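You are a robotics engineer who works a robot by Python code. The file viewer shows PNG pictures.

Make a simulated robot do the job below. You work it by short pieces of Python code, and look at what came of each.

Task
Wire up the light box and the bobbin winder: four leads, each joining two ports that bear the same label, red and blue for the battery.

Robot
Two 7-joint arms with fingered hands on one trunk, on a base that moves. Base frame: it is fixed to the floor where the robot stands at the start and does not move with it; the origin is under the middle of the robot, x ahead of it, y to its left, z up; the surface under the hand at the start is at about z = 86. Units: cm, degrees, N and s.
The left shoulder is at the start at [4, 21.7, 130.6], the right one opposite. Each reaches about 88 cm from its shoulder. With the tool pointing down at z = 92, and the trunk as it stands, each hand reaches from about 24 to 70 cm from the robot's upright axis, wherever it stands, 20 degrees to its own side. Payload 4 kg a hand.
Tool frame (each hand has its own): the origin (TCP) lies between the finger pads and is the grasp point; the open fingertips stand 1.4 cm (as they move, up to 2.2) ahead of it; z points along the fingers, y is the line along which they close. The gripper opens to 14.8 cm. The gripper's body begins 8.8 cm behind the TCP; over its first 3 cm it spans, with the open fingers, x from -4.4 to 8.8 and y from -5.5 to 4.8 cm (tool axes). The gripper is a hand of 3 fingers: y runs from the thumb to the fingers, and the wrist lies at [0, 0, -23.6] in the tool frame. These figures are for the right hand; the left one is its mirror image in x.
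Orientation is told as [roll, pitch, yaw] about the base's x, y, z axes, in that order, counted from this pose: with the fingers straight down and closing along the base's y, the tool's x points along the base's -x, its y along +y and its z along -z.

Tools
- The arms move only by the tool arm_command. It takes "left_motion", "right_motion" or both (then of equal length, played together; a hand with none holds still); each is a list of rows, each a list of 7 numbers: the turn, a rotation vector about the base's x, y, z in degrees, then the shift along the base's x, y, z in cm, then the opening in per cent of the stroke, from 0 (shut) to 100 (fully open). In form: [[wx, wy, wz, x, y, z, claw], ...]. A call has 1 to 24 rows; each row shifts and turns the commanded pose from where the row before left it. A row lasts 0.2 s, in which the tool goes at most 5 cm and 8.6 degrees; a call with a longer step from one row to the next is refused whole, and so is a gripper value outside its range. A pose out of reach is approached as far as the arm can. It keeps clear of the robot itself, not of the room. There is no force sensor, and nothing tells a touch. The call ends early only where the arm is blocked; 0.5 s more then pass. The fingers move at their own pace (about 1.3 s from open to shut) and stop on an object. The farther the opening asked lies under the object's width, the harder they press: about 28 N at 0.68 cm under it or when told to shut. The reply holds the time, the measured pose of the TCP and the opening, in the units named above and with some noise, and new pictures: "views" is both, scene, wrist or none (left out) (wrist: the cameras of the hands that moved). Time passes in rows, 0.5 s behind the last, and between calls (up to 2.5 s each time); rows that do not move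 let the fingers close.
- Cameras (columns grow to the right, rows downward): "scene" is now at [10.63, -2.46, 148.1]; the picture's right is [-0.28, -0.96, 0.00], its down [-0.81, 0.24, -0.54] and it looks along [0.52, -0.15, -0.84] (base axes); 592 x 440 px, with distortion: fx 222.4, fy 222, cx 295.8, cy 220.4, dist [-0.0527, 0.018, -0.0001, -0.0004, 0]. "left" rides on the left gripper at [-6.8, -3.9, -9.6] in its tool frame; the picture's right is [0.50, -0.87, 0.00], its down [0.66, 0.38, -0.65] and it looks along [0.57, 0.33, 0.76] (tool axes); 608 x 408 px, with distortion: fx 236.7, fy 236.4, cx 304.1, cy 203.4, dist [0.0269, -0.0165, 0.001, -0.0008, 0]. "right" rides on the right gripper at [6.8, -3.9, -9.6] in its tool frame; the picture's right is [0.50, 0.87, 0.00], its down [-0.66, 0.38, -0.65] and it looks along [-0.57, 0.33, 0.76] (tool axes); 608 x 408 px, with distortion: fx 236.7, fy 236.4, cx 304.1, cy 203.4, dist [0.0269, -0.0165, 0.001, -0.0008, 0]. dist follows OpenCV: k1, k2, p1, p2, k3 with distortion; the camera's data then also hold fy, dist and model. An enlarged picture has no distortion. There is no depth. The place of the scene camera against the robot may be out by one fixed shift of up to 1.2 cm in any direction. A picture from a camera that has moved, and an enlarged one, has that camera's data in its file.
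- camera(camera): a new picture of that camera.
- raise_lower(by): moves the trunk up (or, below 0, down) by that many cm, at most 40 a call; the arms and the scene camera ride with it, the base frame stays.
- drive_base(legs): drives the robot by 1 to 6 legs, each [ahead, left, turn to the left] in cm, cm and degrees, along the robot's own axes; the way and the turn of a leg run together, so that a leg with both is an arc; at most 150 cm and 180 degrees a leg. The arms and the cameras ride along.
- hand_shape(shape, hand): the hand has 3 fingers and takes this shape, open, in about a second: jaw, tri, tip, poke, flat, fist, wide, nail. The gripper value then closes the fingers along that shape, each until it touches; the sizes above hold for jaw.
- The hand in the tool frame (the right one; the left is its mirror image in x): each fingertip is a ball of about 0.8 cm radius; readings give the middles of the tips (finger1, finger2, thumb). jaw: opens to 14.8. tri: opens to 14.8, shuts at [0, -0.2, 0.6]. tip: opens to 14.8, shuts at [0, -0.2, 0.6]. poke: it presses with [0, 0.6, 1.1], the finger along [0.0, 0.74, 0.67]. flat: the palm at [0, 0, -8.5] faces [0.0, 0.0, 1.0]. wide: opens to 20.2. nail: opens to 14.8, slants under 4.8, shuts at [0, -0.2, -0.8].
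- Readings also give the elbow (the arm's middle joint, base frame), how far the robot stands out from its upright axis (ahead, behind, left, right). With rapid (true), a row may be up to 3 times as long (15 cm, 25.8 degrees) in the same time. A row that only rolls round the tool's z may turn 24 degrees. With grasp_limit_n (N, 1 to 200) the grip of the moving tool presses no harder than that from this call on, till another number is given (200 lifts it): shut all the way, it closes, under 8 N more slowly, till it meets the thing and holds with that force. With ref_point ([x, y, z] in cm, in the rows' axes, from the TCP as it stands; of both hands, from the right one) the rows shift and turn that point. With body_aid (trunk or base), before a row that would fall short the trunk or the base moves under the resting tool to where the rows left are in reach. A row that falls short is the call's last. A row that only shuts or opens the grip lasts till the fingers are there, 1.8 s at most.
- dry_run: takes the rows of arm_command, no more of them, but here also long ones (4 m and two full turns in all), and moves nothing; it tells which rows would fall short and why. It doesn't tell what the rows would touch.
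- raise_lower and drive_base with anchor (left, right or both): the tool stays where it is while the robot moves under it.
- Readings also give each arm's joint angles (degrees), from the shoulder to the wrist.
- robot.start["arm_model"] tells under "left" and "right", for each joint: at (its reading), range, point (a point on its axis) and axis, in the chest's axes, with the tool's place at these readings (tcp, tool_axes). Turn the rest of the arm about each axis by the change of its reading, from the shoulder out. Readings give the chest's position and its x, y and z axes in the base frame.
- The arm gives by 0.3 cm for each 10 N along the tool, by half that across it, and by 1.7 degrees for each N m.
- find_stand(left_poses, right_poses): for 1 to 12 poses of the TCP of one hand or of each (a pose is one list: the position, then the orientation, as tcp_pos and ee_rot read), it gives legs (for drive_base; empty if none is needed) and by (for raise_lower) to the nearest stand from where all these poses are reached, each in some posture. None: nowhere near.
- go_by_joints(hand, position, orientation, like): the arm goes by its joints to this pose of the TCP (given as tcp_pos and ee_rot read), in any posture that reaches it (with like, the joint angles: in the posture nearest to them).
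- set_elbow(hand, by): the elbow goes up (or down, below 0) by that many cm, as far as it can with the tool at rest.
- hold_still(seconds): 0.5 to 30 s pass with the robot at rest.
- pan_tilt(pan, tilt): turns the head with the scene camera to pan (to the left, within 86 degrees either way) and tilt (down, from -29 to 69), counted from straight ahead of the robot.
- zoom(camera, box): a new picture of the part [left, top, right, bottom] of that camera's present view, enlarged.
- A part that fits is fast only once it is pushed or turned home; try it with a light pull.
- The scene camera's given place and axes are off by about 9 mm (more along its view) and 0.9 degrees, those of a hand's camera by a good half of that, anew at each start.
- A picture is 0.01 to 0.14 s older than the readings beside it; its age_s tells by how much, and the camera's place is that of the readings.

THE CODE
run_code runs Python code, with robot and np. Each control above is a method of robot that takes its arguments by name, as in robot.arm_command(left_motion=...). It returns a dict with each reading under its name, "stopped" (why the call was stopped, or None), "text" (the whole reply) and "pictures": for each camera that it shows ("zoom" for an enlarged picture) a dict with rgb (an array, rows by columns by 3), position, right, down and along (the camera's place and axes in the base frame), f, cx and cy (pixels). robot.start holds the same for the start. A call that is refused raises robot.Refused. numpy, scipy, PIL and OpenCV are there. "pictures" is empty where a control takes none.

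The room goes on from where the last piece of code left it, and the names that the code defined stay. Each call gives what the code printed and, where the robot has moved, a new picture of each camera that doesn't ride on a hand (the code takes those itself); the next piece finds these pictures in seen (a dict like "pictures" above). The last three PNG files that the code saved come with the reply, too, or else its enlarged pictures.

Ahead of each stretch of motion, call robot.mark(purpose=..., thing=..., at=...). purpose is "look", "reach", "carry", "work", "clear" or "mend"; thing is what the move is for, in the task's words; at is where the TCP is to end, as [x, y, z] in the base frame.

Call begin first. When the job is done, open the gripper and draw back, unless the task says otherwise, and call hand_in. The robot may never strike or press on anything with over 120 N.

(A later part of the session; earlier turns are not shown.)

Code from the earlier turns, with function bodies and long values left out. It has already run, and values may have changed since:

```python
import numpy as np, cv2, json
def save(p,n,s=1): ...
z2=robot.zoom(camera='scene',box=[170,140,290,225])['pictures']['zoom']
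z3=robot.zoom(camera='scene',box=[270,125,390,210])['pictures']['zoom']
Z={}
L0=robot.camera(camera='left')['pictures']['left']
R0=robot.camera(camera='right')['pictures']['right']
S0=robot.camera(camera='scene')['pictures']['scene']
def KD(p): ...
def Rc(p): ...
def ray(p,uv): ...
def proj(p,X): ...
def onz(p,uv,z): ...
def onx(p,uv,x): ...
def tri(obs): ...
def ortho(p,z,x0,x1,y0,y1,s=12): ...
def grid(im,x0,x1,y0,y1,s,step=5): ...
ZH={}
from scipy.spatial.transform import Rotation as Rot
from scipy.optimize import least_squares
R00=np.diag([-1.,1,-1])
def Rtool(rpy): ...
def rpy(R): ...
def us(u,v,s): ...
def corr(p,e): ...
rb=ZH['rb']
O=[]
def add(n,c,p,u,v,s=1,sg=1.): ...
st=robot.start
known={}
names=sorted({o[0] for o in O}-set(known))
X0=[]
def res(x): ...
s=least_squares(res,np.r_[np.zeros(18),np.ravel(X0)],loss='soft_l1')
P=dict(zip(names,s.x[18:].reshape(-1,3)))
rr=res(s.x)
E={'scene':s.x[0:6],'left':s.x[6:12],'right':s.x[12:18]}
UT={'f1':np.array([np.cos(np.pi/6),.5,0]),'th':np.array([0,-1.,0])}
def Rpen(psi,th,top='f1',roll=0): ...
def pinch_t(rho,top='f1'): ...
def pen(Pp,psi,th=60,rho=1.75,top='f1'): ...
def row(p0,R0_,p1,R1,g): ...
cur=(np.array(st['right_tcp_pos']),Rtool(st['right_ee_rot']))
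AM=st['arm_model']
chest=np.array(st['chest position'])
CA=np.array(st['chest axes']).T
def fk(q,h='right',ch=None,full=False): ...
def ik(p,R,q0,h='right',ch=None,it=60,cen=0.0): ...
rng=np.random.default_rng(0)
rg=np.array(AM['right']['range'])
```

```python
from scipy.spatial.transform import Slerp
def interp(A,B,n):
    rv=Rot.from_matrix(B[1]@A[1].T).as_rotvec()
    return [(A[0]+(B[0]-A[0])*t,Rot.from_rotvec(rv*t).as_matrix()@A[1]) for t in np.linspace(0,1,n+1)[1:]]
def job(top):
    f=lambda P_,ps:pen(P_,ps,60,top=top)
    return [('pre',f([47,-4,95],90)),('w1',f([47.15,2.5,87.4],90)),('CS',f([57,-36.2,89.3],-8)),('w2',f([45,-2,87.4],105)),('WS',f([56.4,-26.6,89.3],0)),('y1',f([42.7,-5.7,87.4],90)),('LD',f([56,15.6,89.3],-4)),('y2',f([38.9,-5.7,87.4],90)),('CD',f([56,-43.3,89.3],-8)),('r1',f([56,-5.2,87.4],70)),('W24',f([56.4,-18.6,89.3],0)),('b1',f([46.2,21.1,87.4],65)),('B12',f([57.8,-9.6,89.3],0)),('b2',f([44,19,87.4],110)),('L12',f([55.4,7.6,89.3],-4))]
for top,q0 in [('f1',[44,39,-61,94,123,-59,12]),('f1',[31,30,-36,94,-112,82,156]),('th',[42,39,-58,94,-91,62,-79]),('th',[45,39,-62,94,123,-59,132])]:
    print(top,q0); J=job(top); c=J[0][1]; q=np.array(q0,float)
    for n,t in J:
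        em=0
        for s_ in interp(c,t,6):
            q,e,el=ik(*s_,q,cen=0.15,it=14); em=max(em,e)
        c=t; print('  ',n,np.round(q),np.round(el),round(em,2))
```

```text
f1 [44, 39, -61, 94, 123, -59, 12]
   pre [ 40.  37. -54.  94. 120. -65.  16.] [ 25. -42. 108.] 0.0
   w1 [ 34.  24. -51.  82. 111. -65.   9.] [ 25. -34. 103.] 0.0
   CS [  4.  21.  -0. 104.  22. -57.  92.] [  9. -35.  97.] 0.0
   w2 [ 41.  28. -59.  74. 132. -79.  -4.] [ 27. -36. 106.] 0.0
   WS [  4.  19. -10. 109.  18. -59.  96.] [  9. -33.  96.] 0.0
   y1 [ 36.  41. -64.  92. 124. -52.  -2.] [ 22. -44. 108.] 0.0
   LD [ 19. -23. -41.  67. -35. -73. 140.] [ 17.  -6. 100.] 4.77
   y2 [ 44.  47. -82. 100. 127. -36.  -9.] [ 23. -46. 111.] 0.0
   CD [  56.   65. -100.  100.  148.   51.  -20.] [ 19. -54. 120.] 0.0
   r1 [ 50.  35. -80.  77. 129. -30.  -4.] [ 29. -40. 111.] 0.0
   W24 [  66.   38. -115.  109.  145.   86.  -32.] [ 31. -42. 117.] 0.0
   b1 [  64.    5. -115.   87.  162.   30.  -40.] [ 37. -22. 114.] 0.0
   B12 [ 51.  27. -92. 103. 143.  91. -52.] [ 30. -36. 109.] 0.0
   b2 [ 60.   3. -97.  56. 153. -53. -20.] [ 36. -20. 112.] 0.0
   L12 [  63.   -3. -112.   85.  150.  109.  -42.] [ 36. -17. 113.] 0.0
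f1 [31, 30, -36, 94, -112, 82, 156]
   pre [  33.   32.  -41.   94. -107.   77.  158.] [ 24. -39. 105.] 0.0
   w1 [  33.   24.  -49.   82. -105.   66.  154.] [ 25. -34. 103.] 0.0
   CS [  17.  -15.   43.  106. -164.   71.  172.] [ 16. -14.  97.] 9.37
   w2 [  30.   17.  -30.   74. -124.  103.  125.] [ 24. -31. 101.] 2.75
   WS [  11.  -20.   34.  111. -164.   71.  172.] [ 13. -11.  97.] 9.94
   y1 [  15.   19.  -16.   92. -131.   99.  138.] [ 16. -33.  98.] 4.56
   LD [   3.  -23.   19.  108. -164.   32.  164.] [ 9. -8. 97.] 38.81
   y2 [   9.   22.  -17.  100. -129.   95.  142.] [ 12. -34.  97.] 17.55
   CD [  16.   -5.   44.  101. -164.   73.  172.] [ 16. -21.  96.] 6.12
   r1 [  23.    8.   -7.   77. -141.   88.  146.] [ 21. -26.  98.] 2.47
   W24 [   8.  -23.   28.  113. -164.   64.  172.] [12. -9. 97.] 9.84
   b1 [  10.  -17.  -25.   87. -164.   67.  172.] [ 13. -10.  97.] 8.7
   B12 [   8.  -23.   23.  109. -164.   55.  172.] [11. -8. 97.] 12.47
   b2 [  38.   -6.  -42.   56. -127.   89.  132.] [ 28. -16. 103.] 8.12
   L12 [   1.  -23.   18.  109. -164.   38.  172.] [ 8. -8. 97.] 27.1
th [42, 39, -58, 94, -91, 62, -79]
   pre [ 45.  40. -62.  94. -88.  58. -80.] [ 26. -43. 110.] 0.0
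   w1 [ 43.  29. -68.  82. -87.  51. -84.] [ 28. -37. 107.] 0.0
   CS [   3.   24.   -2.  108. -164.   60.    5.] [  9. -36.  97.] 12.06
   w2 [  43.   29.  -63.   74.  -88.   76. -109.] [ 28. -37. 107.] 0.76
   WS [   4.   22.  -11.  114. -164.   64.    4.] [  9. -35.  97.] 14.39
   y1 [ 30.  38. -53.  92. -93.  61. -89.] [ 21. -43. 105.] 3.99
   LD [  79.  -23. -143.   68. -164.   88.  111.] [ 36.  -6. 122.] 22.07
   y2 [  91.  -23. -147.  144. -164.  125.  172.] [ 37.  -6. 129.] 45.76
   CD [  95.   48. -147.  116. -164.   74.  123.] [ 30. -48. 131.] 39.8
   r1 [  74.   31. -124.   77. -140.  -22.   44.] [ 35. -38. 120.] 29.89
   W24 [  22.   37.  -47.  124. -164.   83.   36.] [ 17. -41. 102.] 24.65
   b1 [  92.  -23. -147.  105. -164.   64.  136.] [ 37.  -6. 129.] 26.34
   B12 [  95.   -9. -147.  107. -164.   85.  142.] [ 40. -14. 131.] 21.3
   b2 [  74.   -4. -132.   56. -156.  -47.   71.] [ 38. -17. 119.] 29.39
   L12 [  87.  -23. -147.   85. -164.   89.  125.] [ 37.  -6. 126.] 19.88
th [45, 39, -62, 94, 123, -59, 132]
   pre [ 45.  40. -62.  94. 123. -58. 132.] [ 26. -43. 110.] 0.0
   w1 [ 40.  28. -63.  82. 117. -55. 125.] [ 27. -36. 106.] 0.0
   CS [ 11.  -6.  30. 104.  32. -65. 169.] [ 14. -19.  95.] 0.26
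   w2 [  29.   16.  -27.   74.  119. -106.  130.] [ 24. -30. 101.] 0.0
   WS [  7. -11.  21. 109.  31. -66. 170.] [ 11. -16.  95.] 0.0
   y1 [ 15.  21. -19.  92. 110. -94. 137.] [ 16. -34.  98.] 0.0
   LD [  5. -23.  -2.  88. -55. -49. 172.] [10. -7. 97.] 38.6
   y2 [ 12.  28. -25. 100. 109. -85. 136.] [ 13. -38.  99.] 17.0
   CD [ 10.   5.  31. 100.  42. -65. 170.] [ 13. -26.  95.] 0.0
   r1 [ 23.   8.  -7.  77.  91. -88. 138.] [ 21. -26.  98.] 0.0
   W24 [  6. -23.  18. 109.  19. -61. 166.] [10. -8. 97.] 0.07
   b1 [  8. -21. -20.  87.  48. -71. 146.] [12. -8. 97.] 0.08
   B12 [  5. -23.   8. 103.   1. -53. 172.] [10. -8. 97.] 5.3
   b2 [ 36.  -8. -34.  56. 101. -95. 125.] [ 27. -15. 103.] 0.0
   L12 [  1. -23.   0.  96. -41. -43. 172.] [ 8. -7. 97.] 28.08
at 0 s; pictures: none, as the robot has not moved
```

```python
print('left table corner',onz(corr(L0,E['left']),(543/1.6,382/1.6),86.5), onz(corr(L0,E['left']),(283/1.6,482/1.6),86.5), 'mid table corner',onz(corr(S0,E['scene']),(818/2,441/2),86.5),onz(corr(S0,E['scene']),(372/2,556/2),86.5))
def swivels(t,q,ch):
    out=[]
    q,e,el=ik(*t,q,ch=ch)
    for sgn in (1,-1):
        qq=q.copy(); prev=None
        for k in range(40):
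            P_,Rt,pts,axs=fk(qq,'right',ch,True); J=np.r_[np.cross(axs,P_-pts).T,20*axs.T]
            n=np.linalg.svd(J)[2][-1]
            if prev is None: n=n*np.sign(n[2])*sgn
            elif n@prev<0: n=-n
            prev=n; qq,e,el=ik(*t,qq+n*8,ch=ch,it=8)
            if e>0.1 or qq[5]>-20: break
            out.append((qq.copy(),el))
    return out
for dy in (0,14):
    ch=chest+[0,dy,0]; print('dy',dy)
    for n,t in job('f1'):
        q0=[40,30,-55,90,120,-65,10] if n[0].islower() else [10,5,-20,95,10,-60,100]
        o=swivels(t,q0,ch)
        if not o: print(n,'none'); continue
        o.sort(key=lambda a:a[0][2]); print('  ',n,np.round(o[0][0]),np.round(o[0][1]-[0,dy,0]),'...',np.round(o[-1][0]),np.round(o[-1][1]-[0,dy,0]))
J=job('f1')
print(robot.find_stand(right_poses=[[float(v) for v in list(t[0])+list(rpy(t[1]))] for n,t in J if n in('w1','CS','y2','LD','CD','r1','b1','B12','b2','L12')])['text'])
```

```text
left table corner [19.96 21.51 86.5 ] [18.68 76.46 86.5 ] mid table corner [ 35.9  -49.46  86.5 ] [35.86 20.94 86.5 ]
dy 0
   pre [  76.   41. -112.   94.  164.  -31.  -29.] [ 32. -43. 122.] ... [  25.   -9.   17.   94.  125. -164.   58.] [ 22. -17.  99.]
   w1 [  65.   29. -109.   82.  164.  -28.  -35.] [ 34. -37. 116.] ... [  25.  -23.   28.   82.   87. -146.   21.] [ 21.  -9. 101.]
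   CS [ 37.  57. -73. 104.   5. -61. 170.] [ 18. -51. 113.] ... [ 27. -23.  58. 104.  36. -75.  20.] [ 21. -10. 100.]
   w2 [  64.   31. -103.   74.  164.  -54.  -31.] [ 33. -38. 115.] ... [  27.  -10.   17.   74.  118. -164.   36.] [ 23. -16. 100.]
   WS [ 44.  51. -84. 109.   5. -67. 172.] [ 22. -48. 113.] ... [ 13. -22.  36. 109.  34. -71.  32.] [14. -9. 98.]
   y1 [  64.   43. -109.   92.  164.  -29.  -40.] [ 29. -44. 117.] ... [  17.  -12.   25.   92.  119. -164.   43.] [ 17. -15.  97.]
   LD [ 39. -15. -76.  66.   4. -96. 172.] [ 26.  -9. 104.] ... [ 25. -22. -52.  66. -23. -81. 150.] [ 20.  -6. 101.]
   y2 [  64.   45. -113.  100.  164.  -22.  -45.] [ 28. -46. 117.] ... [  10.  -11.   22.  100.  124. -164.   47.] [ 13. -16.  96.]
   CD [ 36.  65. -73. 100.  -2. -48. 171.] [ 15. -53. 116.] ... [ 85.   2. 145. 100.  17. -91. -56.] [ 40. -25. 125.]
   r1 [  62.   35. -102.   77.  164.  -20.  -33.] [ 32. -40. 115.] ... [  33.  -21.   45.   77.   68. -128.    9.] [ 25. -10. 103.]
   W24 [ 43.  41. -82. 109.  10. -80. 172.] [ 25. -43. 109.] ... [  6. -22.  17. 109.  19. -61.  47.] [10. -9. 97.]
   b1 [  70.    2. -123.   87.  -11.  -32.  172.] [ 38. -20. 116.] ... [  8. -20. -20.  87.  48. -70.  27.] [12. -8. 97.]
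   B12 [ 44.  27. -82. 103.  13. -89. 172.] [ 28. -36. 106.] ... [  5. -22.   1. 103.  -2. -54.  67.] [10. -8. 97.]
   b2 [  64.    2. -106.   56.  164.  -50.  -27.] [ 37. -20. 114.] ... [  31.  -22.   -3.   56.   82. -116.    6.] [ 24.  -8. 103.]
   L12 [  37.   -2.  -76.   85.    8. -102.  172.] [ 27. -18. 102.] ... [ 11. -20. -34.  85. -32. -69. 125.] [13. -7. 98.]
dy 14
   pre [ 63.  56. -92.  86. 161. -58. -22.] [ 25. -50. 120.] ... [  25.   11.   18.   86.  143. -164.   57.] [ 22. -29.  99.]
   w1 [ 58.  45. -96.  79. 162. -48. -32.] [ 28. -45. 116.] ... [  25.   -5.   28.   79.  120. -164.   39.] [ 22. -20.  99.]
   CS [ 38.  68. -74.  90.  -8. -33. 172.] [ 15. -54. 118.] ... [ 86.  14. 147.  90.   5. -85. -60.] [ 39. -32. 125.]
   w2 [ 56.  43. -88.  67. 163. -78. -29.] [ 28. -44. 114.] ... [  27.   11.   11.   67.  138. -164.   35.] [ 23. -29. 100.]
   WS [ 41.  65. -80.  99.  -7. -40. 170.] [ 16. -54. 117.] ... [ 84.   2. 144.  99.  14. -96. -56.] [ 40. -24. 125.]
   y1 [ 52.  56. -90.  83. 163. -56. -34.] [ 22. -50. 116.] ... [  18.    9.   24.   83.  137. -164.   43.] [ 18. -28.  97.]
   LD [  38.    8.  -76.   93.   11. -101.  172.] [ 27. -24. 102.] ... [  6. -21. -23.  93. -29. -61. 107.] [10. -8. 97.]
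   y2 [ 52.  60. -94.  91. 162. -50. -39.] [ 20. -52. 117.] ... [  11.    9.   24.   91.  142. -164.   46.] [ 14. -29.  96.]
   CD [  6.  57. -17.  79.  41. -20.  92.] [  9. -52. 110.] ... [ 84.  23. 147.  79.  -4. -81. -58.] [ 36. -38. 125.]
   r1 [ 54.  47. -87.  69. 164. -44. -30.] [ 26. -46. 115.] ... [  79.   -1.  140.   69.  -27. -112.  -58.] [ 40. -23. 121.]
   W24 [ 42.  58. -81. 106.   1. -56. 170.] [ 19. -51. 115.] ... [ 24. -22.  55. 106.  42. -81.  20.] [ 20. -10.  99.]
   b1 [  69.   24. -122.  100.  -25.  -27.  172.] [ 36. -34. 117.] ... [  5. -21.   4. 100.  65. -99.  20.] [10. -9. 97.]
   B12 [ 46.  47. -85. 107.   8. -71. 172.] [ 24. -46. 112.] ... [ 12. -23.  30. 107.  28. -66.  36.] [14. -9. 98.]
   b2 [  65.   21. -105.   70.  164.  -54.  -30.] [ 35. -32. 115.] ... [  29.  -20.   20.   70.  105. -164.   30.] [ 23. -10. 102.]
   L12 [ 37.  20. -76. 103.  12. -99. 172.] [ 26. -31. 103.] ... [  1. -22.  -9. 103. -16. -55.  84.] [ 8. -8. 97.]
legs: [[0.0, 0.0, 15.0]]
by: -10.0
at 0 s; pictures: scene
```

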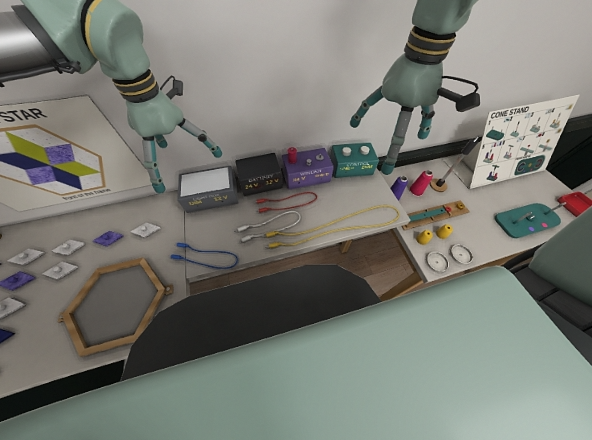

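```python
HP=np.array([[7.1,4.1,1.4],[-7.1,4.1,1.4],[0,-9,1.4],[8.8,-5.5,-10],[0,0,-23.6]])
qa=np.array(st['right_joint angles'])
for Pp,ps,th in [([45,-14,104],85,55),([44,-18,106],80,50)]:
    t=pen(Pp,ps,th); qb,e,el=ik(*t,[42,39,-58,94,120,-62,14]); print(np.round(qb),e,el)
    for s_ in np.linspace(0,1,9):
        P_,Rt,pts,_=fk(qa+(qb-qa)*s_,full=True); W=HP@Rt.T+P_
        print(round(s_,2),np.round(P_),np.round(Rt[:,2],1),'min',np.round(W.min(0)),'max',np.round(W.max(0)),'el',np.round(pts[3]))
```

```text
[ 48.  57. -55. 110. 127. -65.  26.] 0.000736747605729806 [ 21.7  -50.87 117.08]
0.0 [ 40. -32. 119.] [ 0.  0. -1.] min [ 31. -41. 117.] max [ 47. -28. 142.] el [ 19. -46. 154.]
0.12 [ 42. -29. 122.] [ 0.2  0.5 -0.9] min [ 31. -39. 116.] max [ 49. -24. 142.] el [ 13. -50. 151.]
0.25 [ 46. -29. 127.] [ 0.5  0.7 -0.6] min [ 33. -45. 119.] max [ 53. -23. 140.] el [  9. -54. 147.]
0.38 [ 51. -34. 130.] [ 0.7  0.6 -0.2] min [ 33. -49. 121.] max [ 57. -27. 136.] el [  7. -57. 141.]
0.5 [ 54. -41. 128.] [ 0.9  0.4 -0.1] min [ 33. -51. 119.] max [ 59. -34. 132.] el [  6. -58. 134.]
0.62 [ 56. -43. 120.] [ 0.9  0.3 -0.2] min [ 34. -50. 112.] max [ 60. -36. 126.] el [  8. -58. 128.]
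0.75 [ 56. -37. 111.] [ 0.8  0.4 -0.5] min [ 37. -46. 103.] max [ 61. -32. 122.] el [ 11. -57. 123.]
0.88 [ 52. -26. 105.] [ 0.5  0.6 -0.6] min [ 40. -40.  99.] max [ 58. -20. 119.] el [ 16. -54. 119.]
1.0 [ 45. -14. 105.] [ 0.1  0.8 -0.6] min [ 35. -33. 101.] max [ 52.  -8. 119.] el [ 22. -51. 117.]
[ 51.  64. -56. 115. 124. -65.  34.] 0.012392214700149836 [ 19.35 -53.42 120.41]
0.0 [ 40. -32. 119.] [ 0.  0. -1.] min [ 31. -41. 117.] max [ 47. -28. 142.] el [ 19. -46. 154.]
0.12 [ 41. -29. 122.] [ 0.2  0.4 -0.9] min [ 31. -39. 116.] max [ 49. -23. 142.] el [ 13. -50. 152.]
0.25 [ 45. -29. 127.] [ 0.5  0.7 -0.6] min [ 33. -45. 119.] max [ 53. -22. 141.] el [  9. -54. 148.]
0.38 [ 50. -33. 131.] [ 0.7  0.6 -0.3] min [ 33. -48. 122.] max [ 56. -26. 137.] el [  6. -56. 143.]
0.5 [ 53. -39. 130.] [ 0.9  0.4 -0.1] min [ 32. -50. 121.] max [ 58. -32. 134.] el [  6. -58. 137.]
0.62 [ 55. -42. 123.] [ 0.9  0.3 -0.2] min [ 33. -49. 115.] max [ 59. -36. 129.] el [  7. -58. 131.]
0.75 [ 55. -38. 115.] [ 0.8  0.3 -0.4] min [ 35. -46. 107.] max [ 59. -32. 125.] el [ 10. -58. 126.]
0.88 [ 51. -29. 108.] [ 0.6  0.6 -0.6] min [ 38. -42. 102.] max [ 57. -23. 123.] el [ 14. -56. 122.]
1.0 [ 44. -18. 107.] [ 0.1  0.8 -0.6] min [ 34. -36. 103.] max [ 51. -12. 122.] el [ 19. -53. 120.]
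at 0 s; pictures: none, as the robot has not moved
```

```python
for i in range(4):
    r=robot.camera(camera='right'); p=r['pictures']['right']; print(p['position'],np.round(p['along']*1000,1), r.get('right_tcp_pos'))
print(r.keys())
t=pen([44,-15,106],82,52); qb,e,el=ik(*t,[46,52,-58,105,124,-62,24]); print(qb,e)
robot.mark(purpose='reach',thing='white lead, far plug',at=[float(v) for v in t[0]])
r=robot.go_by_joints(hand='right',position=[float(v) for v in t[0]],orientation=[float(v) for v in rpy(t[1])],like=[float(v) for v in qb])
print(r['text']); last=r
R1=robot.camera(camera='right')['pictures']['right']; save(R1,'R1.png',1.6)
```

```text
[ 33.91 -35.95 128.24] [ 567.2  329.6 -754.8] None
[ 33.91 -35.95 128.24] [ 567.2  329.6 -754.8] None
[ 33.91 -35.95 128.24] [ 567.2  329.6 -754.8] None
[ 33.91 -35.95 128.24] [ 567.2  329.6 -754.8] None
dict_keys(['stopped', 'text', 'taken', 'pictures'])
[ 52.28  60.65 -57.5  115.39 123.   -63.1   34.57] 0.00010391231196659086
time_s: 6.2
left_tcp_pos: [53.15, 11.23, 112.85]
left_ee_rot: [0.2, -0.1, 0.2]
left_grip_width: 14.77
left_shape: jaw
left_fingertips: [[-7.05, 4.13, 0.52], [7.14, 4.15, 0.66], [0.02, -8.16, 0.59]]
left_joint angles: [101.0, 26.0, -95.7, 90.3, -115.0, 108.2, -60.8]
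left_elbow: [37.54, 35.07, 136.55]
right_tcp_pos: [44.1, -15.04, 107.0]
right_ee_rot: [32.8, 43.1, -54.8]
right_grip_width: 14.8
right_shape: jaw
right_fingertips: [[7.13, 4.11, 0.61], [-7.13, 4.08, 0.65], [0.06, -8.22, 0.64]]
right_joint angles: [52.3, 61.3, -57.2, 116.8, 122.4, -62.6, 35.5]
right_elbow: [20.75, -52.58, 119.44]
trunk travel left (down, up): [-47.5, 3.1]
robot x, y, heading: [-0.07, -0.19, 0.1]
stands out: [62.6, 27.6, 41.6, 60.3]
chest position: [0.48, -0.21, 130.21]
chest axes: [[1.0, 0.0, -0.0044], [0.0, 1.0, 0.001], [0.0044, -0.001, 1.0]]
head pan, tilt: [-16.3, 57.2]
at 6 s; pictures: scene, R1.png
```

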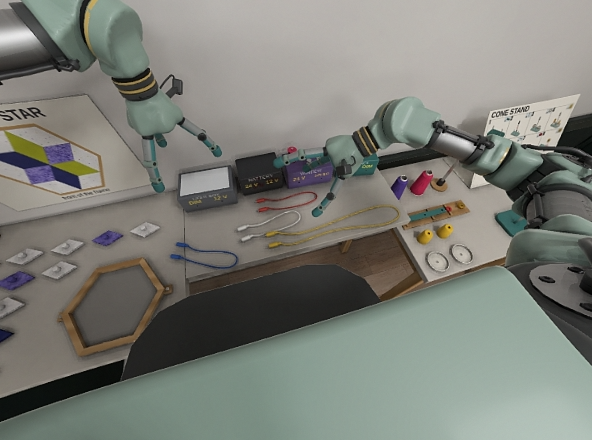

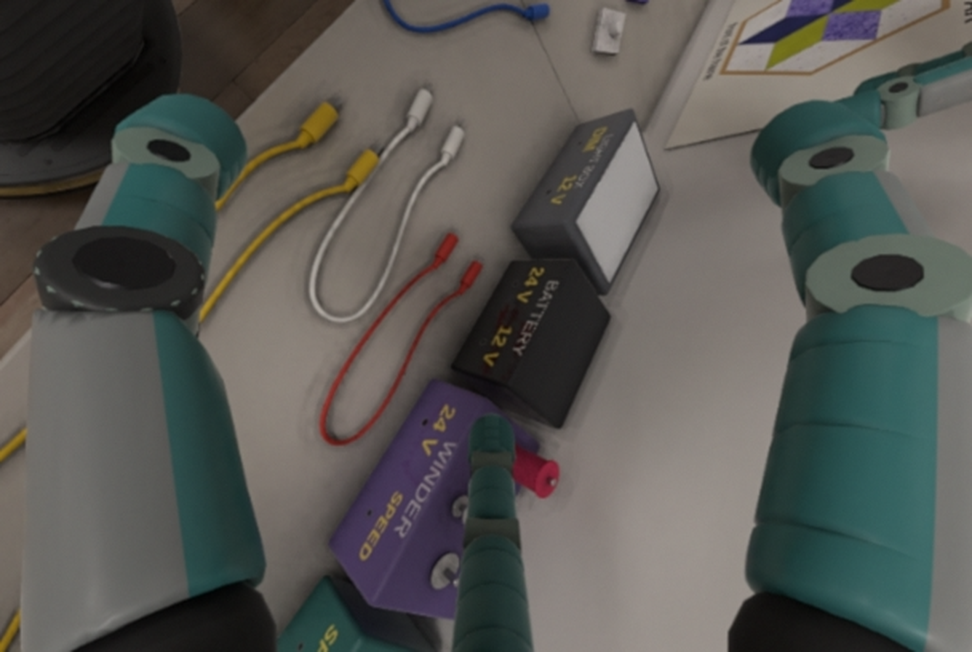

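```python
def curpose(r=None):
    r=r or last; return np.array(r['right_tcp_pos']),Rtool(r['right_ee_rot'])
def dry(seq,c=None):
    c=c or curpose(); rows=[]
    for q in seq: rows.append([float(v) for v in row(*c,*q,20)]); c=q
    return robot.dry_run(right_motion=rows)['text']
J=job('f1')
print(dry([t for n,t in J[1:8]]))
print(dry([t for n,t in [J[1]]+J[7:13]]))
print(dry([t for n,t in [J[1]]+J[11:]]))
def zoom_at(cam,X,half,p=None):
    p=p or robot.camera(camera=cam)['pictures'][cam]
    u,v=proj(corr(p,E[cam]),X)[0]; H,W=p['rgb'].shape[:2]; hw=half*W/H
    u=np.clip(u,hw,W-hw); v=np.clip(v,half,H-half)
    return robot.zoom(camera=cam,box=[int(round(u-hw)),int(round(v-half)),int(round(u+hw)),int(round(v+half))])['pictures']['zoom']
V1={}
for n in ['L12','B24','B12','W24','WS','w1','w2','y1','y2','r1','r2','b1']:
    V1[n]=zoom_at('right',P[n],34,R1)
def sheet(ims,name,cols=3,s=1):
    ims=[i['rgb'] if isinstance(i,dict) else i for i in ims]
    h=max(i.shape[0] for i in ims); w=max(i.shape[1] for i in ims); rws=-(-len(ims)//cols)
    S=np.zeros((h*rws,w*cols,3),np.uint8)
    for k,i in enumerate(ims): S[(k//cols)*h:(k//cols)*h+i.shape[0],(k%cols)*w:(k%cols)*w+i.shape[1]]=i
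    save({'rgb':S},name,s)
sheet([V1[n] for n in ['L12','B24','W24','WS']],'a.png',2); sheet([V1[n] for n in ['w1','y1','r1','b1']],'b.png',2)
```

```text
right hand would fall short: row 6 (row 6: the arm would meet the robot's body; short by 6.9 cm and 26.0 degrees; another posture of the arm reaches the last pose; with body_aid the robot looks for a place from which the rows are in reach)
right fingertips at the last pose, as now bent (base frame): [[38.8, -1.0, 95.3], [45.9, -7.2, 84.7], [31.7, -7.2, 84.7]]
every row is in reach
right fingertips at the last pose, as now bent (base frame): [[62.3, -9.5, 97.2], [56.1, -16.6, 86.6], [56.1, -2.4, 86.6]]
every row is in reach
right fingertips at the last pose, as now bent (base frame): [[59.9, 7.4, 97.2], [53.2, 0.7, 86.6], [54.2, 14.9, 86.6]]
at 6 s; pictures: scene, a.png, b.png
```

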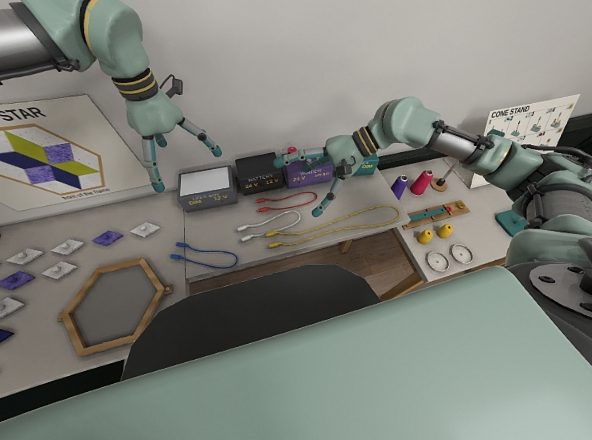

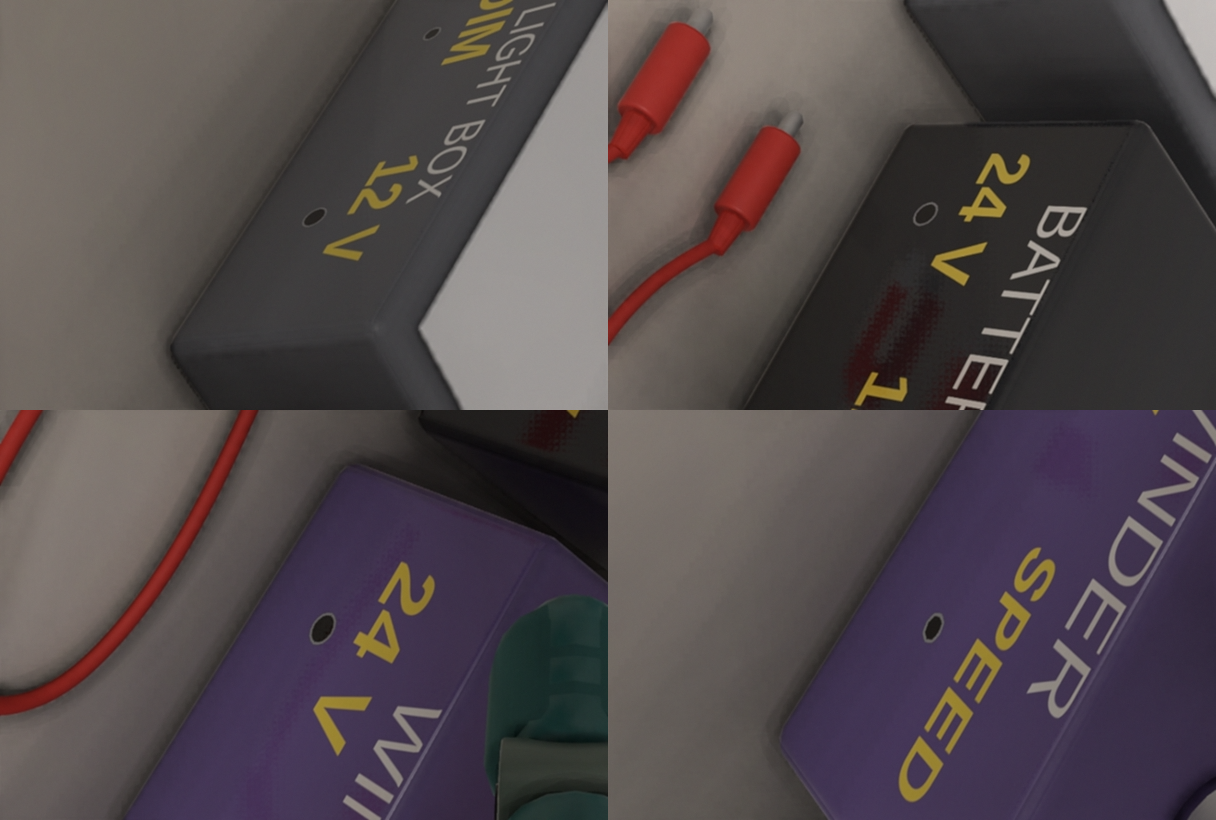

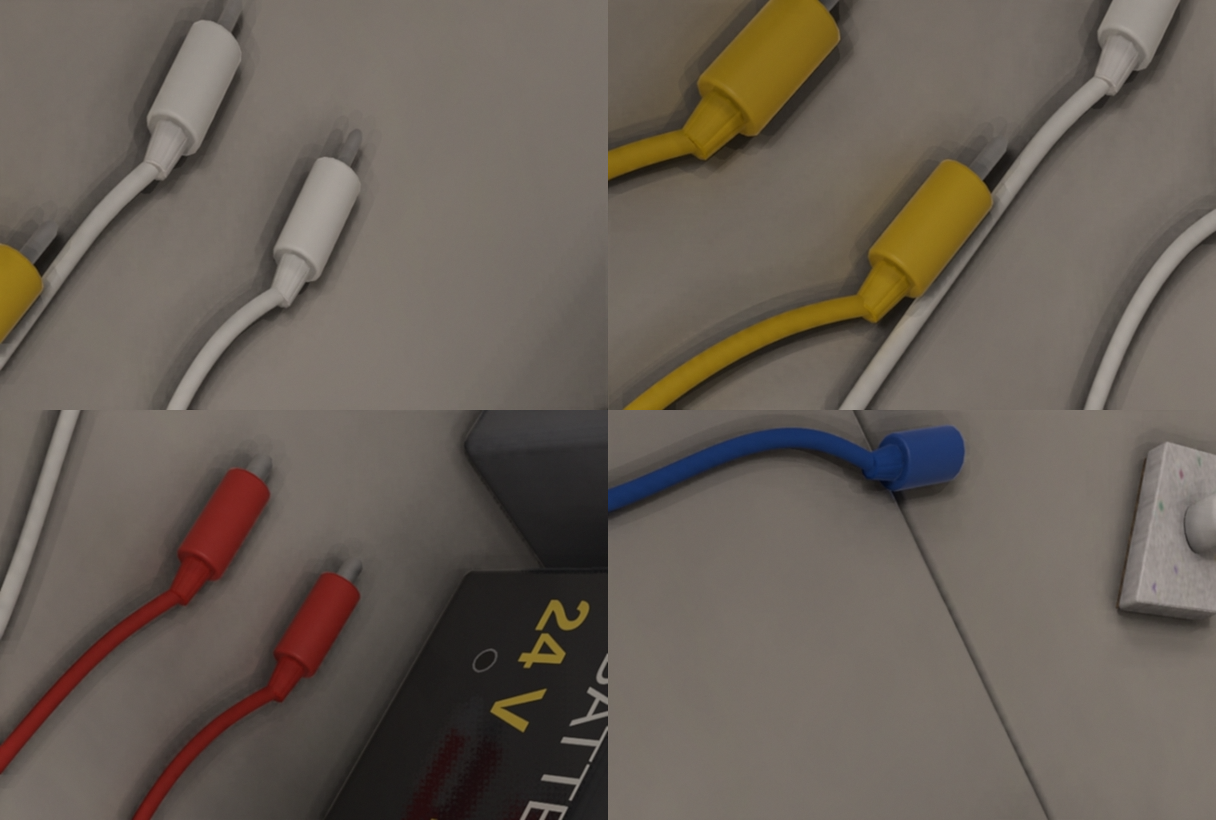

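```python
from scipy.interpolate import PchipInterpolator, CubicSpline
G=100.; CMD=curpose()
def plan(way,g=None,vmax=3.5,wmax=7.5,nmin=2,c=None,gfrac=(0,0.7)):
    c=c or CMD; pts=[c]+list(way)
    d=[max(np.linalg.norm(b[0]-a[0])/vmax,np.degrees(Rot.from_matrix(b[1]@a[1].T).magnitude())/wmax,1e-3) for a,b in zip(pts,pts[1:])]
    T=np.r_[0,np.cumsum(d)]
    Rm=pts[len(pts)//2][1]
    Y=np.array([np.r_[p,Rot.from_matrix(R@Rm.T).as_rotvec()] for p,R in pts])
    if len(pts)==2:
        rv=Rot.from_matrix(pts[1][1]@pts[0][1].T).as_rotvec()
        f=lambda t:(pts[0][0]+(pts[1][0]-pts[0][0])*t/T[-1],Rot.from_rotvec(rv*t/T[-1]).as_matrix()@pts[0][1])
    else:
        sp=PchipInterpolator(T,Y); f=lambda t:(sp(t)[:3],Rot.from_rotvec(sp(t)[3:]).as_matrix()@Rm)
    n=max(nmin,int(np.ceil(T[-1]))+ (2 if T[-1]>2 else 0))
    while True:
        w=np.ones(n)
        if n>=4: w[0]=w[-1]=0.35; 
        if n>=6: w[1]=w[-2]=0.75
        ts=np.r_[0,np.cumsum(w)]/w.sum()*T[-1]; ps=[f(t) for t in ts]
        g1=G if g is None else g
        rows=[[float(v) for v in row(*a,*b,G+(g1-G)*np.clip(((i+1)/n-gfrac[0])/(gfrac[1]-gfrac[0]),0,1))] for i,(a,b) in enumerate(zip(ps,ps[1:]))]
        A=np.array(rows)
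        if np.linalg.norm(A[:,:3],axis=1).max()<8.5 and np.linalg.norm(A[:,3:6],axis=1).max()<4.9: return rows,ps
        n+=1
def send(rows,target=None,show=True,**kw):
    global last,CMD,G
    for i in range(0,len(rows),24):
        r=robot.arm_command(right_motion=rows[i:i+24],**kw); last=r
        if r['stopped']: break
    G=rows[-1][6]
    m=curpose()
    CMD=m if (r['stopped'] or target is None) else target
    if show:
        print('t',r['time_s'],'stopped',r['stopped'],'pos',m[0],'rot',r['right_ee_rot'],'w',r['right_grip_width'],'tips',r['right_fingertips'],'q',r['right_joint angles'])
        if target is not None: print('   err',m[0]-target[0],np.degrees(Rot.from_matrix(m[1]@target[1].T).as_rotvec()))
        if 'short' in r['text']: print(r['text'])
    return r
def go(way,g=None,check=True,kw={},**k):
    rows,ps=plan(way,g,**k)
    if check and len(rows)<=24:
        tx=robot.dry_run(right_motion=rows)['text']
        if 'every row is in reach' not in tx: print('NOT MOVED',tx); return None
    return send(rows,way[-1],**kw)
def gpct(rho): return (rho-0.8)*2/14.8*100
t=pen([47.1,-2.0,92.5],88,60)
robot.mark(purpose='reach',thing='white lead, far plug',at=[float(v) for v in t[0]])
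go([t],g=gpct(2.4),vmax=2.5,gfrac=(0,0.6))
R2=robot.camera(camera='right')['pictures']['right']; save(R2,'R2.png',1.6)
V2={n:zoom_at('right',P[n],40,R2) for n in ['L12','B24','B12','w1','w2','r1','LD']}
sheet([V2[n] for n in ['w1','w2','L12','B24']],'a.png',2)
u,v=proj(corr(S0,E['scene']),t[0]+[0,-3,0])[0]
S2=robot.zoom(camera='scene',box=[int(u-45),int(v-40),int(u+55),int(v+35)])['pictures']['zoom']; save(S2,'s.png',1.8)
```

```text
t 9.5 stopped None pos [46.87 -2.27 93.62] rot [40.4, 48.7, -43.4] w 3.18 tips [[2.05, 1.21, 0.6], [-2.1, 1.21, 0.58], [-0.04, -2.4, 0.56]] q [40.8, 36.7, -59.7, 94.6, 116.0, -56.6, 15.0]
   err [-0.23 -0.19  0.06] [-0.16  0.3  -0.14]
at 9 s; pictures: scene, R2.png, a.png, s.png
```

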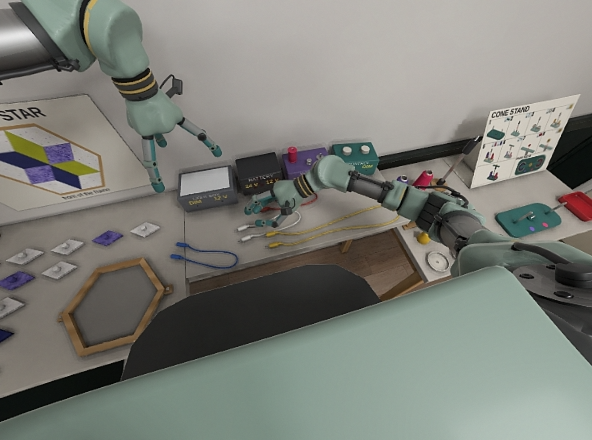

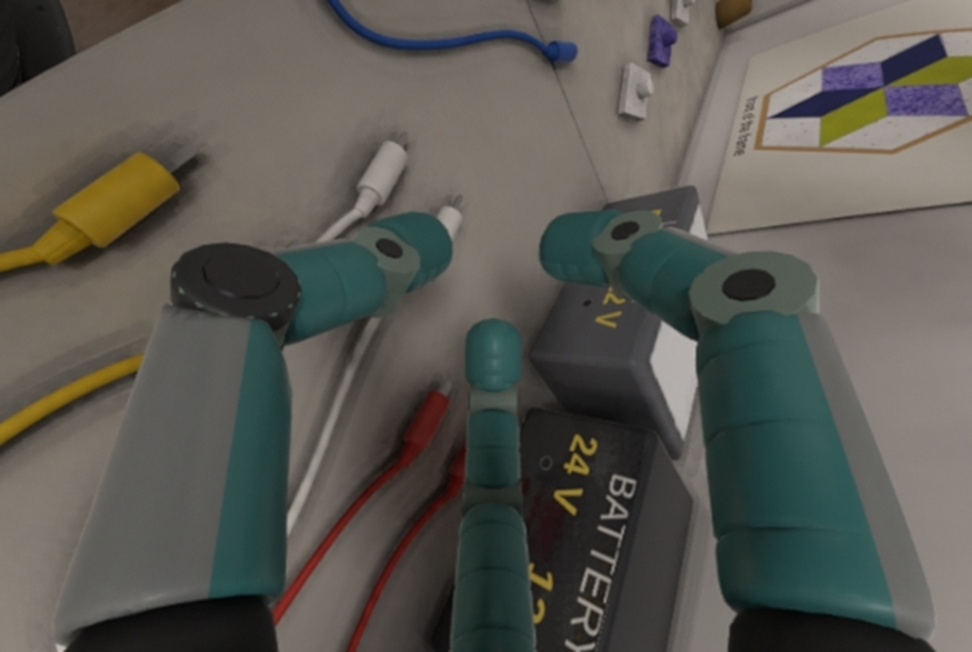

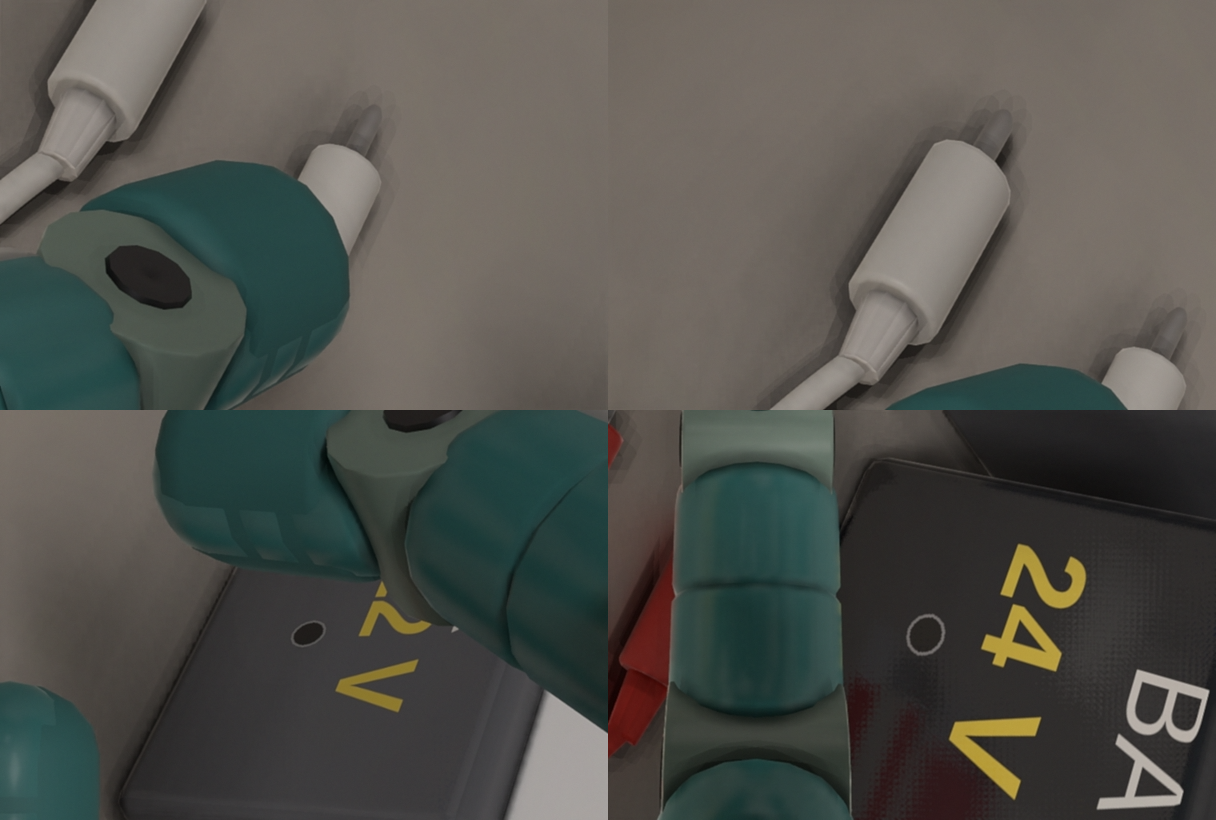

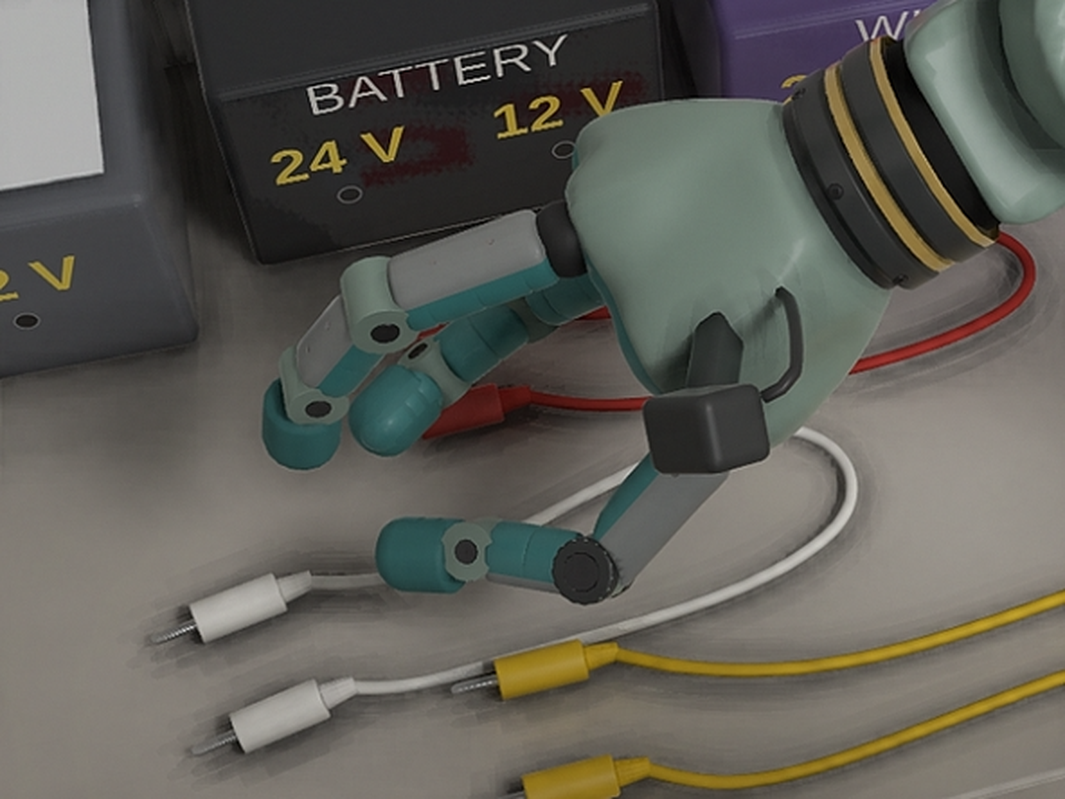

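```python
from scipy.ndimage import map_coordinates, gaussian_filter
from scipy.optimize import minimize
def fastproj(p,X):
    if 'dist' in p: return proj(p,X)
    Y=(np.atleast_2d(X)-p['position'])@np.array([p['right'],p['down'],p['along']]).T
    return Y[:,:2]/Y[:,2:]*p['f']+[p['cx'],p['cy']]
def samp(im,uv): 
    if im.ndim==2: return map_coordinates(im,[uv[...,1],uv[...,0]],order=1,mode='nearest')
    return np.stack([samp(im[...,c],uv) for c in range(3)],-1)
YAW=dict(LD=-3.,L12=-3.,B24=0.,B12=0.,W24=-1.,WS=-1.,CS=-8.,CD=-8.)
RR={n:(0.385 if n[-1] in '24' else 0.285) for n in YAW}
def find_port(p,cam,n,X=None,rng_=0.9,ang=None):
    q=corr(p,E[cam]); X=P[n] if X is None else X; g=gaussian_filter(p['rgb'].astype(float).mean(2),0.7)
    ps=np.radians(YAW[n]); e1=np.array([-np.sin(ps),np.cos(ps),0]); e2=np.array([0,0,1.])
    a=np.linspace(0,2*np.pi,48,endpoint=False) if ang is None else np.radians(ang); C=np.outer(np.cos(a),e1)+np.outer(np.sin(a),e2)
    def sc(x):
        c=X+x[0]*e1+x[1]*e2; r=x[2]
        I=[samp(g,fastproj(q,c+C*rr)) for rr in (r-0.09,r,r+0.09)]
        d=I[1]-np.maximum(I[0],I[2])*0.5-(I[0]+I[2])*0.25
        return -np.mean(np.sign(d)*np.sqrt(np.abs(d)+4)-2*np.sign(d))
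    gs=np.arange(-rng_,rng_+1e-6,0.05); best=min(((sc([i,j,RR[n]]),i,j) for i in gs for j in gs))
    s_=minimize(sc,[best[1],best[2],RR[n]],method='Nelder-Mead',options=dict(initial_simplex=np.array([best[1],best[2],RR[n]])+np.r_[np.zeros((1,3)),np.eye(3)*0.02],xatol=1e-3,fatol=1e-4))
    c=X+s_.x[0]*e1+s_.x[1]*e2
    return fastproj(q,c)[0],s_.x[2],-s_.fun
PO=[]  # port observations: name,cam,pic,uv,viewid
for vid,V,ns in (('v1',V1,['L12','B24','B12','W24','WS']),('v2',V2,['L12','B24'])):
    for n in ns:
        uv,r_,q_=find_port(V[n],'right',n); print(vid,n,uv,round(r_,3),round(q_,2)); PO.append((n,'right',V[n],uv,vid))
uv,r_,q_=find_port(V1['L12'],'right','LD'); print(uv,r_,q_); PO.append(('LD','right',V1['L12'],uv,'v1'))
for p,ns in ((z2,['LD','L12','B24','B12']),(z3,['W24','WS','CS','CD'])):
    for n in ns:
        uv,r_,q_=find_port(p,'scene',n,rng_=0.3); print('s0',n,uv,round(r_,3),round(q_,2)); PO.append((n,'scene',p,uv,'s0'))
for n,cam,p,uv,sg in O:
    if cam=='r' and n in('CD','CS','WS','W24','B12','B24','L12'): PO.append((n,'right',p,np.array(uv),'v0'))
# finger joints in the tool frame
pc,Rt=curpose(); q=corr(R2,E['right'])
for nm,uv,ud,sg in (('thPIP',(239,277),UT['th'],1),('thDIP',(389,248),UT['th'],1),('f1PIP',(749,285),UT['f1'],1),('f1DIP',(625,230),UT['f1'],1)):
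    o,d=ray(q,us(*uv,1.6)); o=Rt.T@(o-pc); d=Rt.T@d; nn=np.cross([0,0,1.],ud); nn*=np.sign(nn@o)
    X=o+d*(0.85-nn@o)/(nn@d); print(nm,'rho',X@ud,'z',X[2])
```

```text
v1 L12 [313.95 216.85] 0.357 2.1
v1 B24 [317.03 213.55] 0.35 4.42
v1 B12 [319.81 215.7 ] 0.349 4.58
v1 W24 [322.18 218.19] 0.351 3.57
v1 WS [324.83 217.33] 0.258 3.96
v2 L12 [307.9  223.21] 0.347 3.44
v2 B24 [317.18 224.19] 0.346 6.06
[431.52  33.26] 0.26585989061884807 1.6943707146298228
s0 LD [140.68 338.58] 0.281 1.39
s0 L12 [262.56 316.77] 0.378 1.44
s0 B24 [409.97 259.12] 0.357 2.27
s0 B12 [507.71 238.52] 0.358 2.39
s0 W24 [142.19 299.37] 0.383 1.56
s0 WS [249.79 279.61] 0.284 1.38
s0 CS [370.6  246.94] 0.279 1.81
s0 CD [468.36 238.66] 0.277 2.0
thPIP rho 5.27587552427568 z -3.9373231072789228
thDIP rho 3.184924473682192 z -1.0217529110781491
f1PIP rho 5.631512472778176 z -4.180787302607428
f1DIP rho 4.405177668263327 z -1.0604201210898552
at 9 s; pictures: none, as the robot has not moved
```

```python
DIM={'j':dict(rb=0.72,lb=2.65,rp=0.175,lp=1.4),'d':dict(rb=0.72,lb=2.65,rp=0.275,lp=0.95)}
AN=np.linspace(0,2*np.pi,40,endpoint=False)
def basis(a):
    a=a/np.linalg.norm(a); e1=np.cross([0,0,1.],a); e1/=np.linalg.norm(e1); return a,e1,np.cross(a,e1)
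def adir(az,el=0): az,el=np.radians([az,el]); return np.array([np.cos(az)*np.cos(el),np.sin(az)*np.cos(el),np.sin(el)])
def rings(F,a,prof):
    a,e1,e2=basis(a); C=np.outer(np.cos(AN),e1)+np.outer(np.sin(AN),e2)
    return np.concatenate([F+a*s_+C*r_ for s_,r_ in prof])
def parts(F,a,D):   # F: middle of the body's front face
    rb,lb,rp,lp=D['rb'],D['lb'],D['rp'],D['lp']; c=0.07
    return {'body':rings(F,a,[(0,rb-c),(-c*.3,rb-c*.3),(-c,rb),(-lb+c,rb),(-lb+c*.3,rb-c*.3),(-lb,rb-c)]),
            'pin':rings(F,a,[(0,rp),(lp-rp*1.2,rp),(lp-rp*.4,rp*.75),(lp,rp*.35)]),
            'rel':rings(F,a,[(-lb,0.44),(-lb-1.1,0.3)])}
def hull(uv):
    h=cv2.convexHull(uv.astype(np.float32))[:,0]; return h.astype(float)
def teal(rgb):
    r,g,b=[gaussian_filter(rgb[...,i].astype(float),1.0) for i in range(3)]
    m=((g-r)>3)&((g-b)>-14)&(b<g*1.25+4)
    return cv2.morphologyEx(m.astype(np.uint8),cv2.MORPH_OPEN,np.ones((3,3),np.uint8))
def score_img(rgb,col):
    f=gaussian_filter(rgb.astype(float),(0.6,0.6,0)); r,g,b=f[...,0],f[...,1],f[...,2]
    return {'w':(r+g+b)/3,'y':(r+g)/2-b,'r':r-(g+b)/2,'b':b-r}[col]
def edges(p,q,F,a,D,col,win=8,step=4,part='body',thr=1.5):
    Pt=parts(F,a,D); H=hull(fastproj(q,Pt[part])); c=H.mean(0)
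    S=score_img(p['rgb'],col); m=cv2.dilate(teal(p['rgb']),np.ones((9,9),np.uint8))
    Hr=hull(fastproj(q,Pt['rel'])).astype(np.float32)
    seg=np.r_[H,H[:1]]; L=np.r_[0,np.cumsum(np.linalg.norm(np.diff(seg,axis=0),axis=1))]
    out=[]; ts=np.arange(-win,win+.01,0.25); h,w=S.shape
    f=lambda t:np.array([np.interp(t%L[-1],L,seg[:,0]),np.interp(t%L[-1],L,seg[:,1])])
    for t in np.arange(0,L[-1],step):
        x=f(t); d=f(t+1.5)-f(t-1.5); n=np.array([d[1],-d[0]])/np.linalg.norm(d); n*=np.sign(n@(x-c))
        if not(3<x[0]<w-4 and 3<x[1]<h-4): continue
        if cv2.pointPolygonTest(Hr,(float(x[0]),float(x[1])),True)>-3: continue
        pr=samp(S,x+np.outer(ts,n)); gr=-(pr[8:]-pr[:-8])/2; k=int(np.argmax(gr))
        if gr[k]<thr or k in(0,len(gr)-1): continue
        lo,hi=max(0,k-6),min(len(gr),k+7); ww=np.clip(gr[lo:hi]-gr[k]*.5,0,None); e=x+n*(ww@ts[4:-4][lo:hi]/ww.sum())
        if not(0<=e[0]<w and 0<=e[1]<h) or m[int(e[1]),int(e[0])]: continue
        out.append(np.r_[e,n])
    return np.array(out).reshape(-1,4)
def eres(q,Xs,ed):
    uv=fastproj(q,Xs); return (ed[:,:2]*ed[:,2:]).sum(1)-(ed[:,2:]@uv.T).max(1)
def draw(p,q,F,a,D,ed=None,s=1,extra=()):
    im=cv2.resize(p['rgb'],None,fx=s,fy=s,interpolation=cv2.INTER_CUBIC) if s!=1 else p['rgb'].copy()
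    T=lambda uv:np.round(((uv+.5)*s-.5)*8).astype(np.int32)
    for k,X in parts(F,a,D).items(): cv2.polylines(im,[T(hull(fastproj(q,X)))],True,(0,255,0),1,cv2.LINE_AA,3)
    if ed is not None:
        for e in ed: cv2.circle(im,tuple(int(v) for v in T(e[:2])),8,(255,0,255),-1,cv2.LINE_AA,3)
    for uv in extra: cv2.circle(im,tuple(int(v) for v in T(np.array(uv))),16,(0,255,255),-1,cv2.LINE_AA,3)
    return im
def fit_img(p,cam,F,az,D,col,wins=(25,12,6,4)):
    # slide the model across the view only, to collect the outline's edge points
    q=corr(p,E[cam]); Rr=Rc(q); x=np.zeros(4); d=F-q['position']; d/=np.linalg.norm(d); _,e1,e2=basis(d)
    for w in wins:
        g=lambda x:(F+x[0]*e1+x[1]*e2+x[2]*d,adir(az+x[3]))
        ed=edges(p,q,*g(x),D,col,win=w)
        x=least_squares(lambda x:np.r_[eres(q,parts(*g(x),D)['body'],ed),x[2]/0.5,x[3]/3],x,loss='cauchy',f_scale=max(0.7,w/6)).x
    return ed,g(x),q
AZ=dict(w1=86,w2=86,y1=90,y2=90,r1=90,r2=90,b1=66,b2=66)
KIND=dict(w='j',y='j',r='d',b='d')
PE=[];ims=[]
for vid,cam,lst in (('v1','right',[(n,V1[n]) for n in('w1','w2','y1','y2','r1','r2')]),('v2','right',[('w2',V2['w2'])]),('s0','scene',[('w1',Z['wy']),('w2',Z['wy']),('y1',Z['wy']),('y2',Z['wy']),('r1',Z['red']),('r2',Z['red'])])):
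    for n,p in lst:
        D=DIM[KIND[n[0]]]; ed,(F,a),q=fit_img(p,cam,P[n]+adir(AZ[n])*1.32,AZ[n],D,n[0])
        PE.append((n,cam,p,ed,vid)); ims.append(draw(p,q,F,a,D,ed)); print(vid,n,len(ed),np.std(eres(q,parts(F,a,D)['body'],ed)).round(2))
sheet(ims[:6],'a.png',3); sheet(ims[6:12],'b.png',3)
```

```text
v1 w1 60 0.66
v1 w2 48 1.14
v1 y1 73 1.02
v1 y2 35 0.98
v1 r1 53 0.55
v1 r2 46 1.16
v2 w2 54 1.25
s0 w1 22 1.44
s0 w2 22 1.27
s0 y1 38 0.12
s0 y2 40 0.08
s0 r1 50 0.26
s0 r2 51 0.55
at 9 s; pictures: a.png, b.png
```

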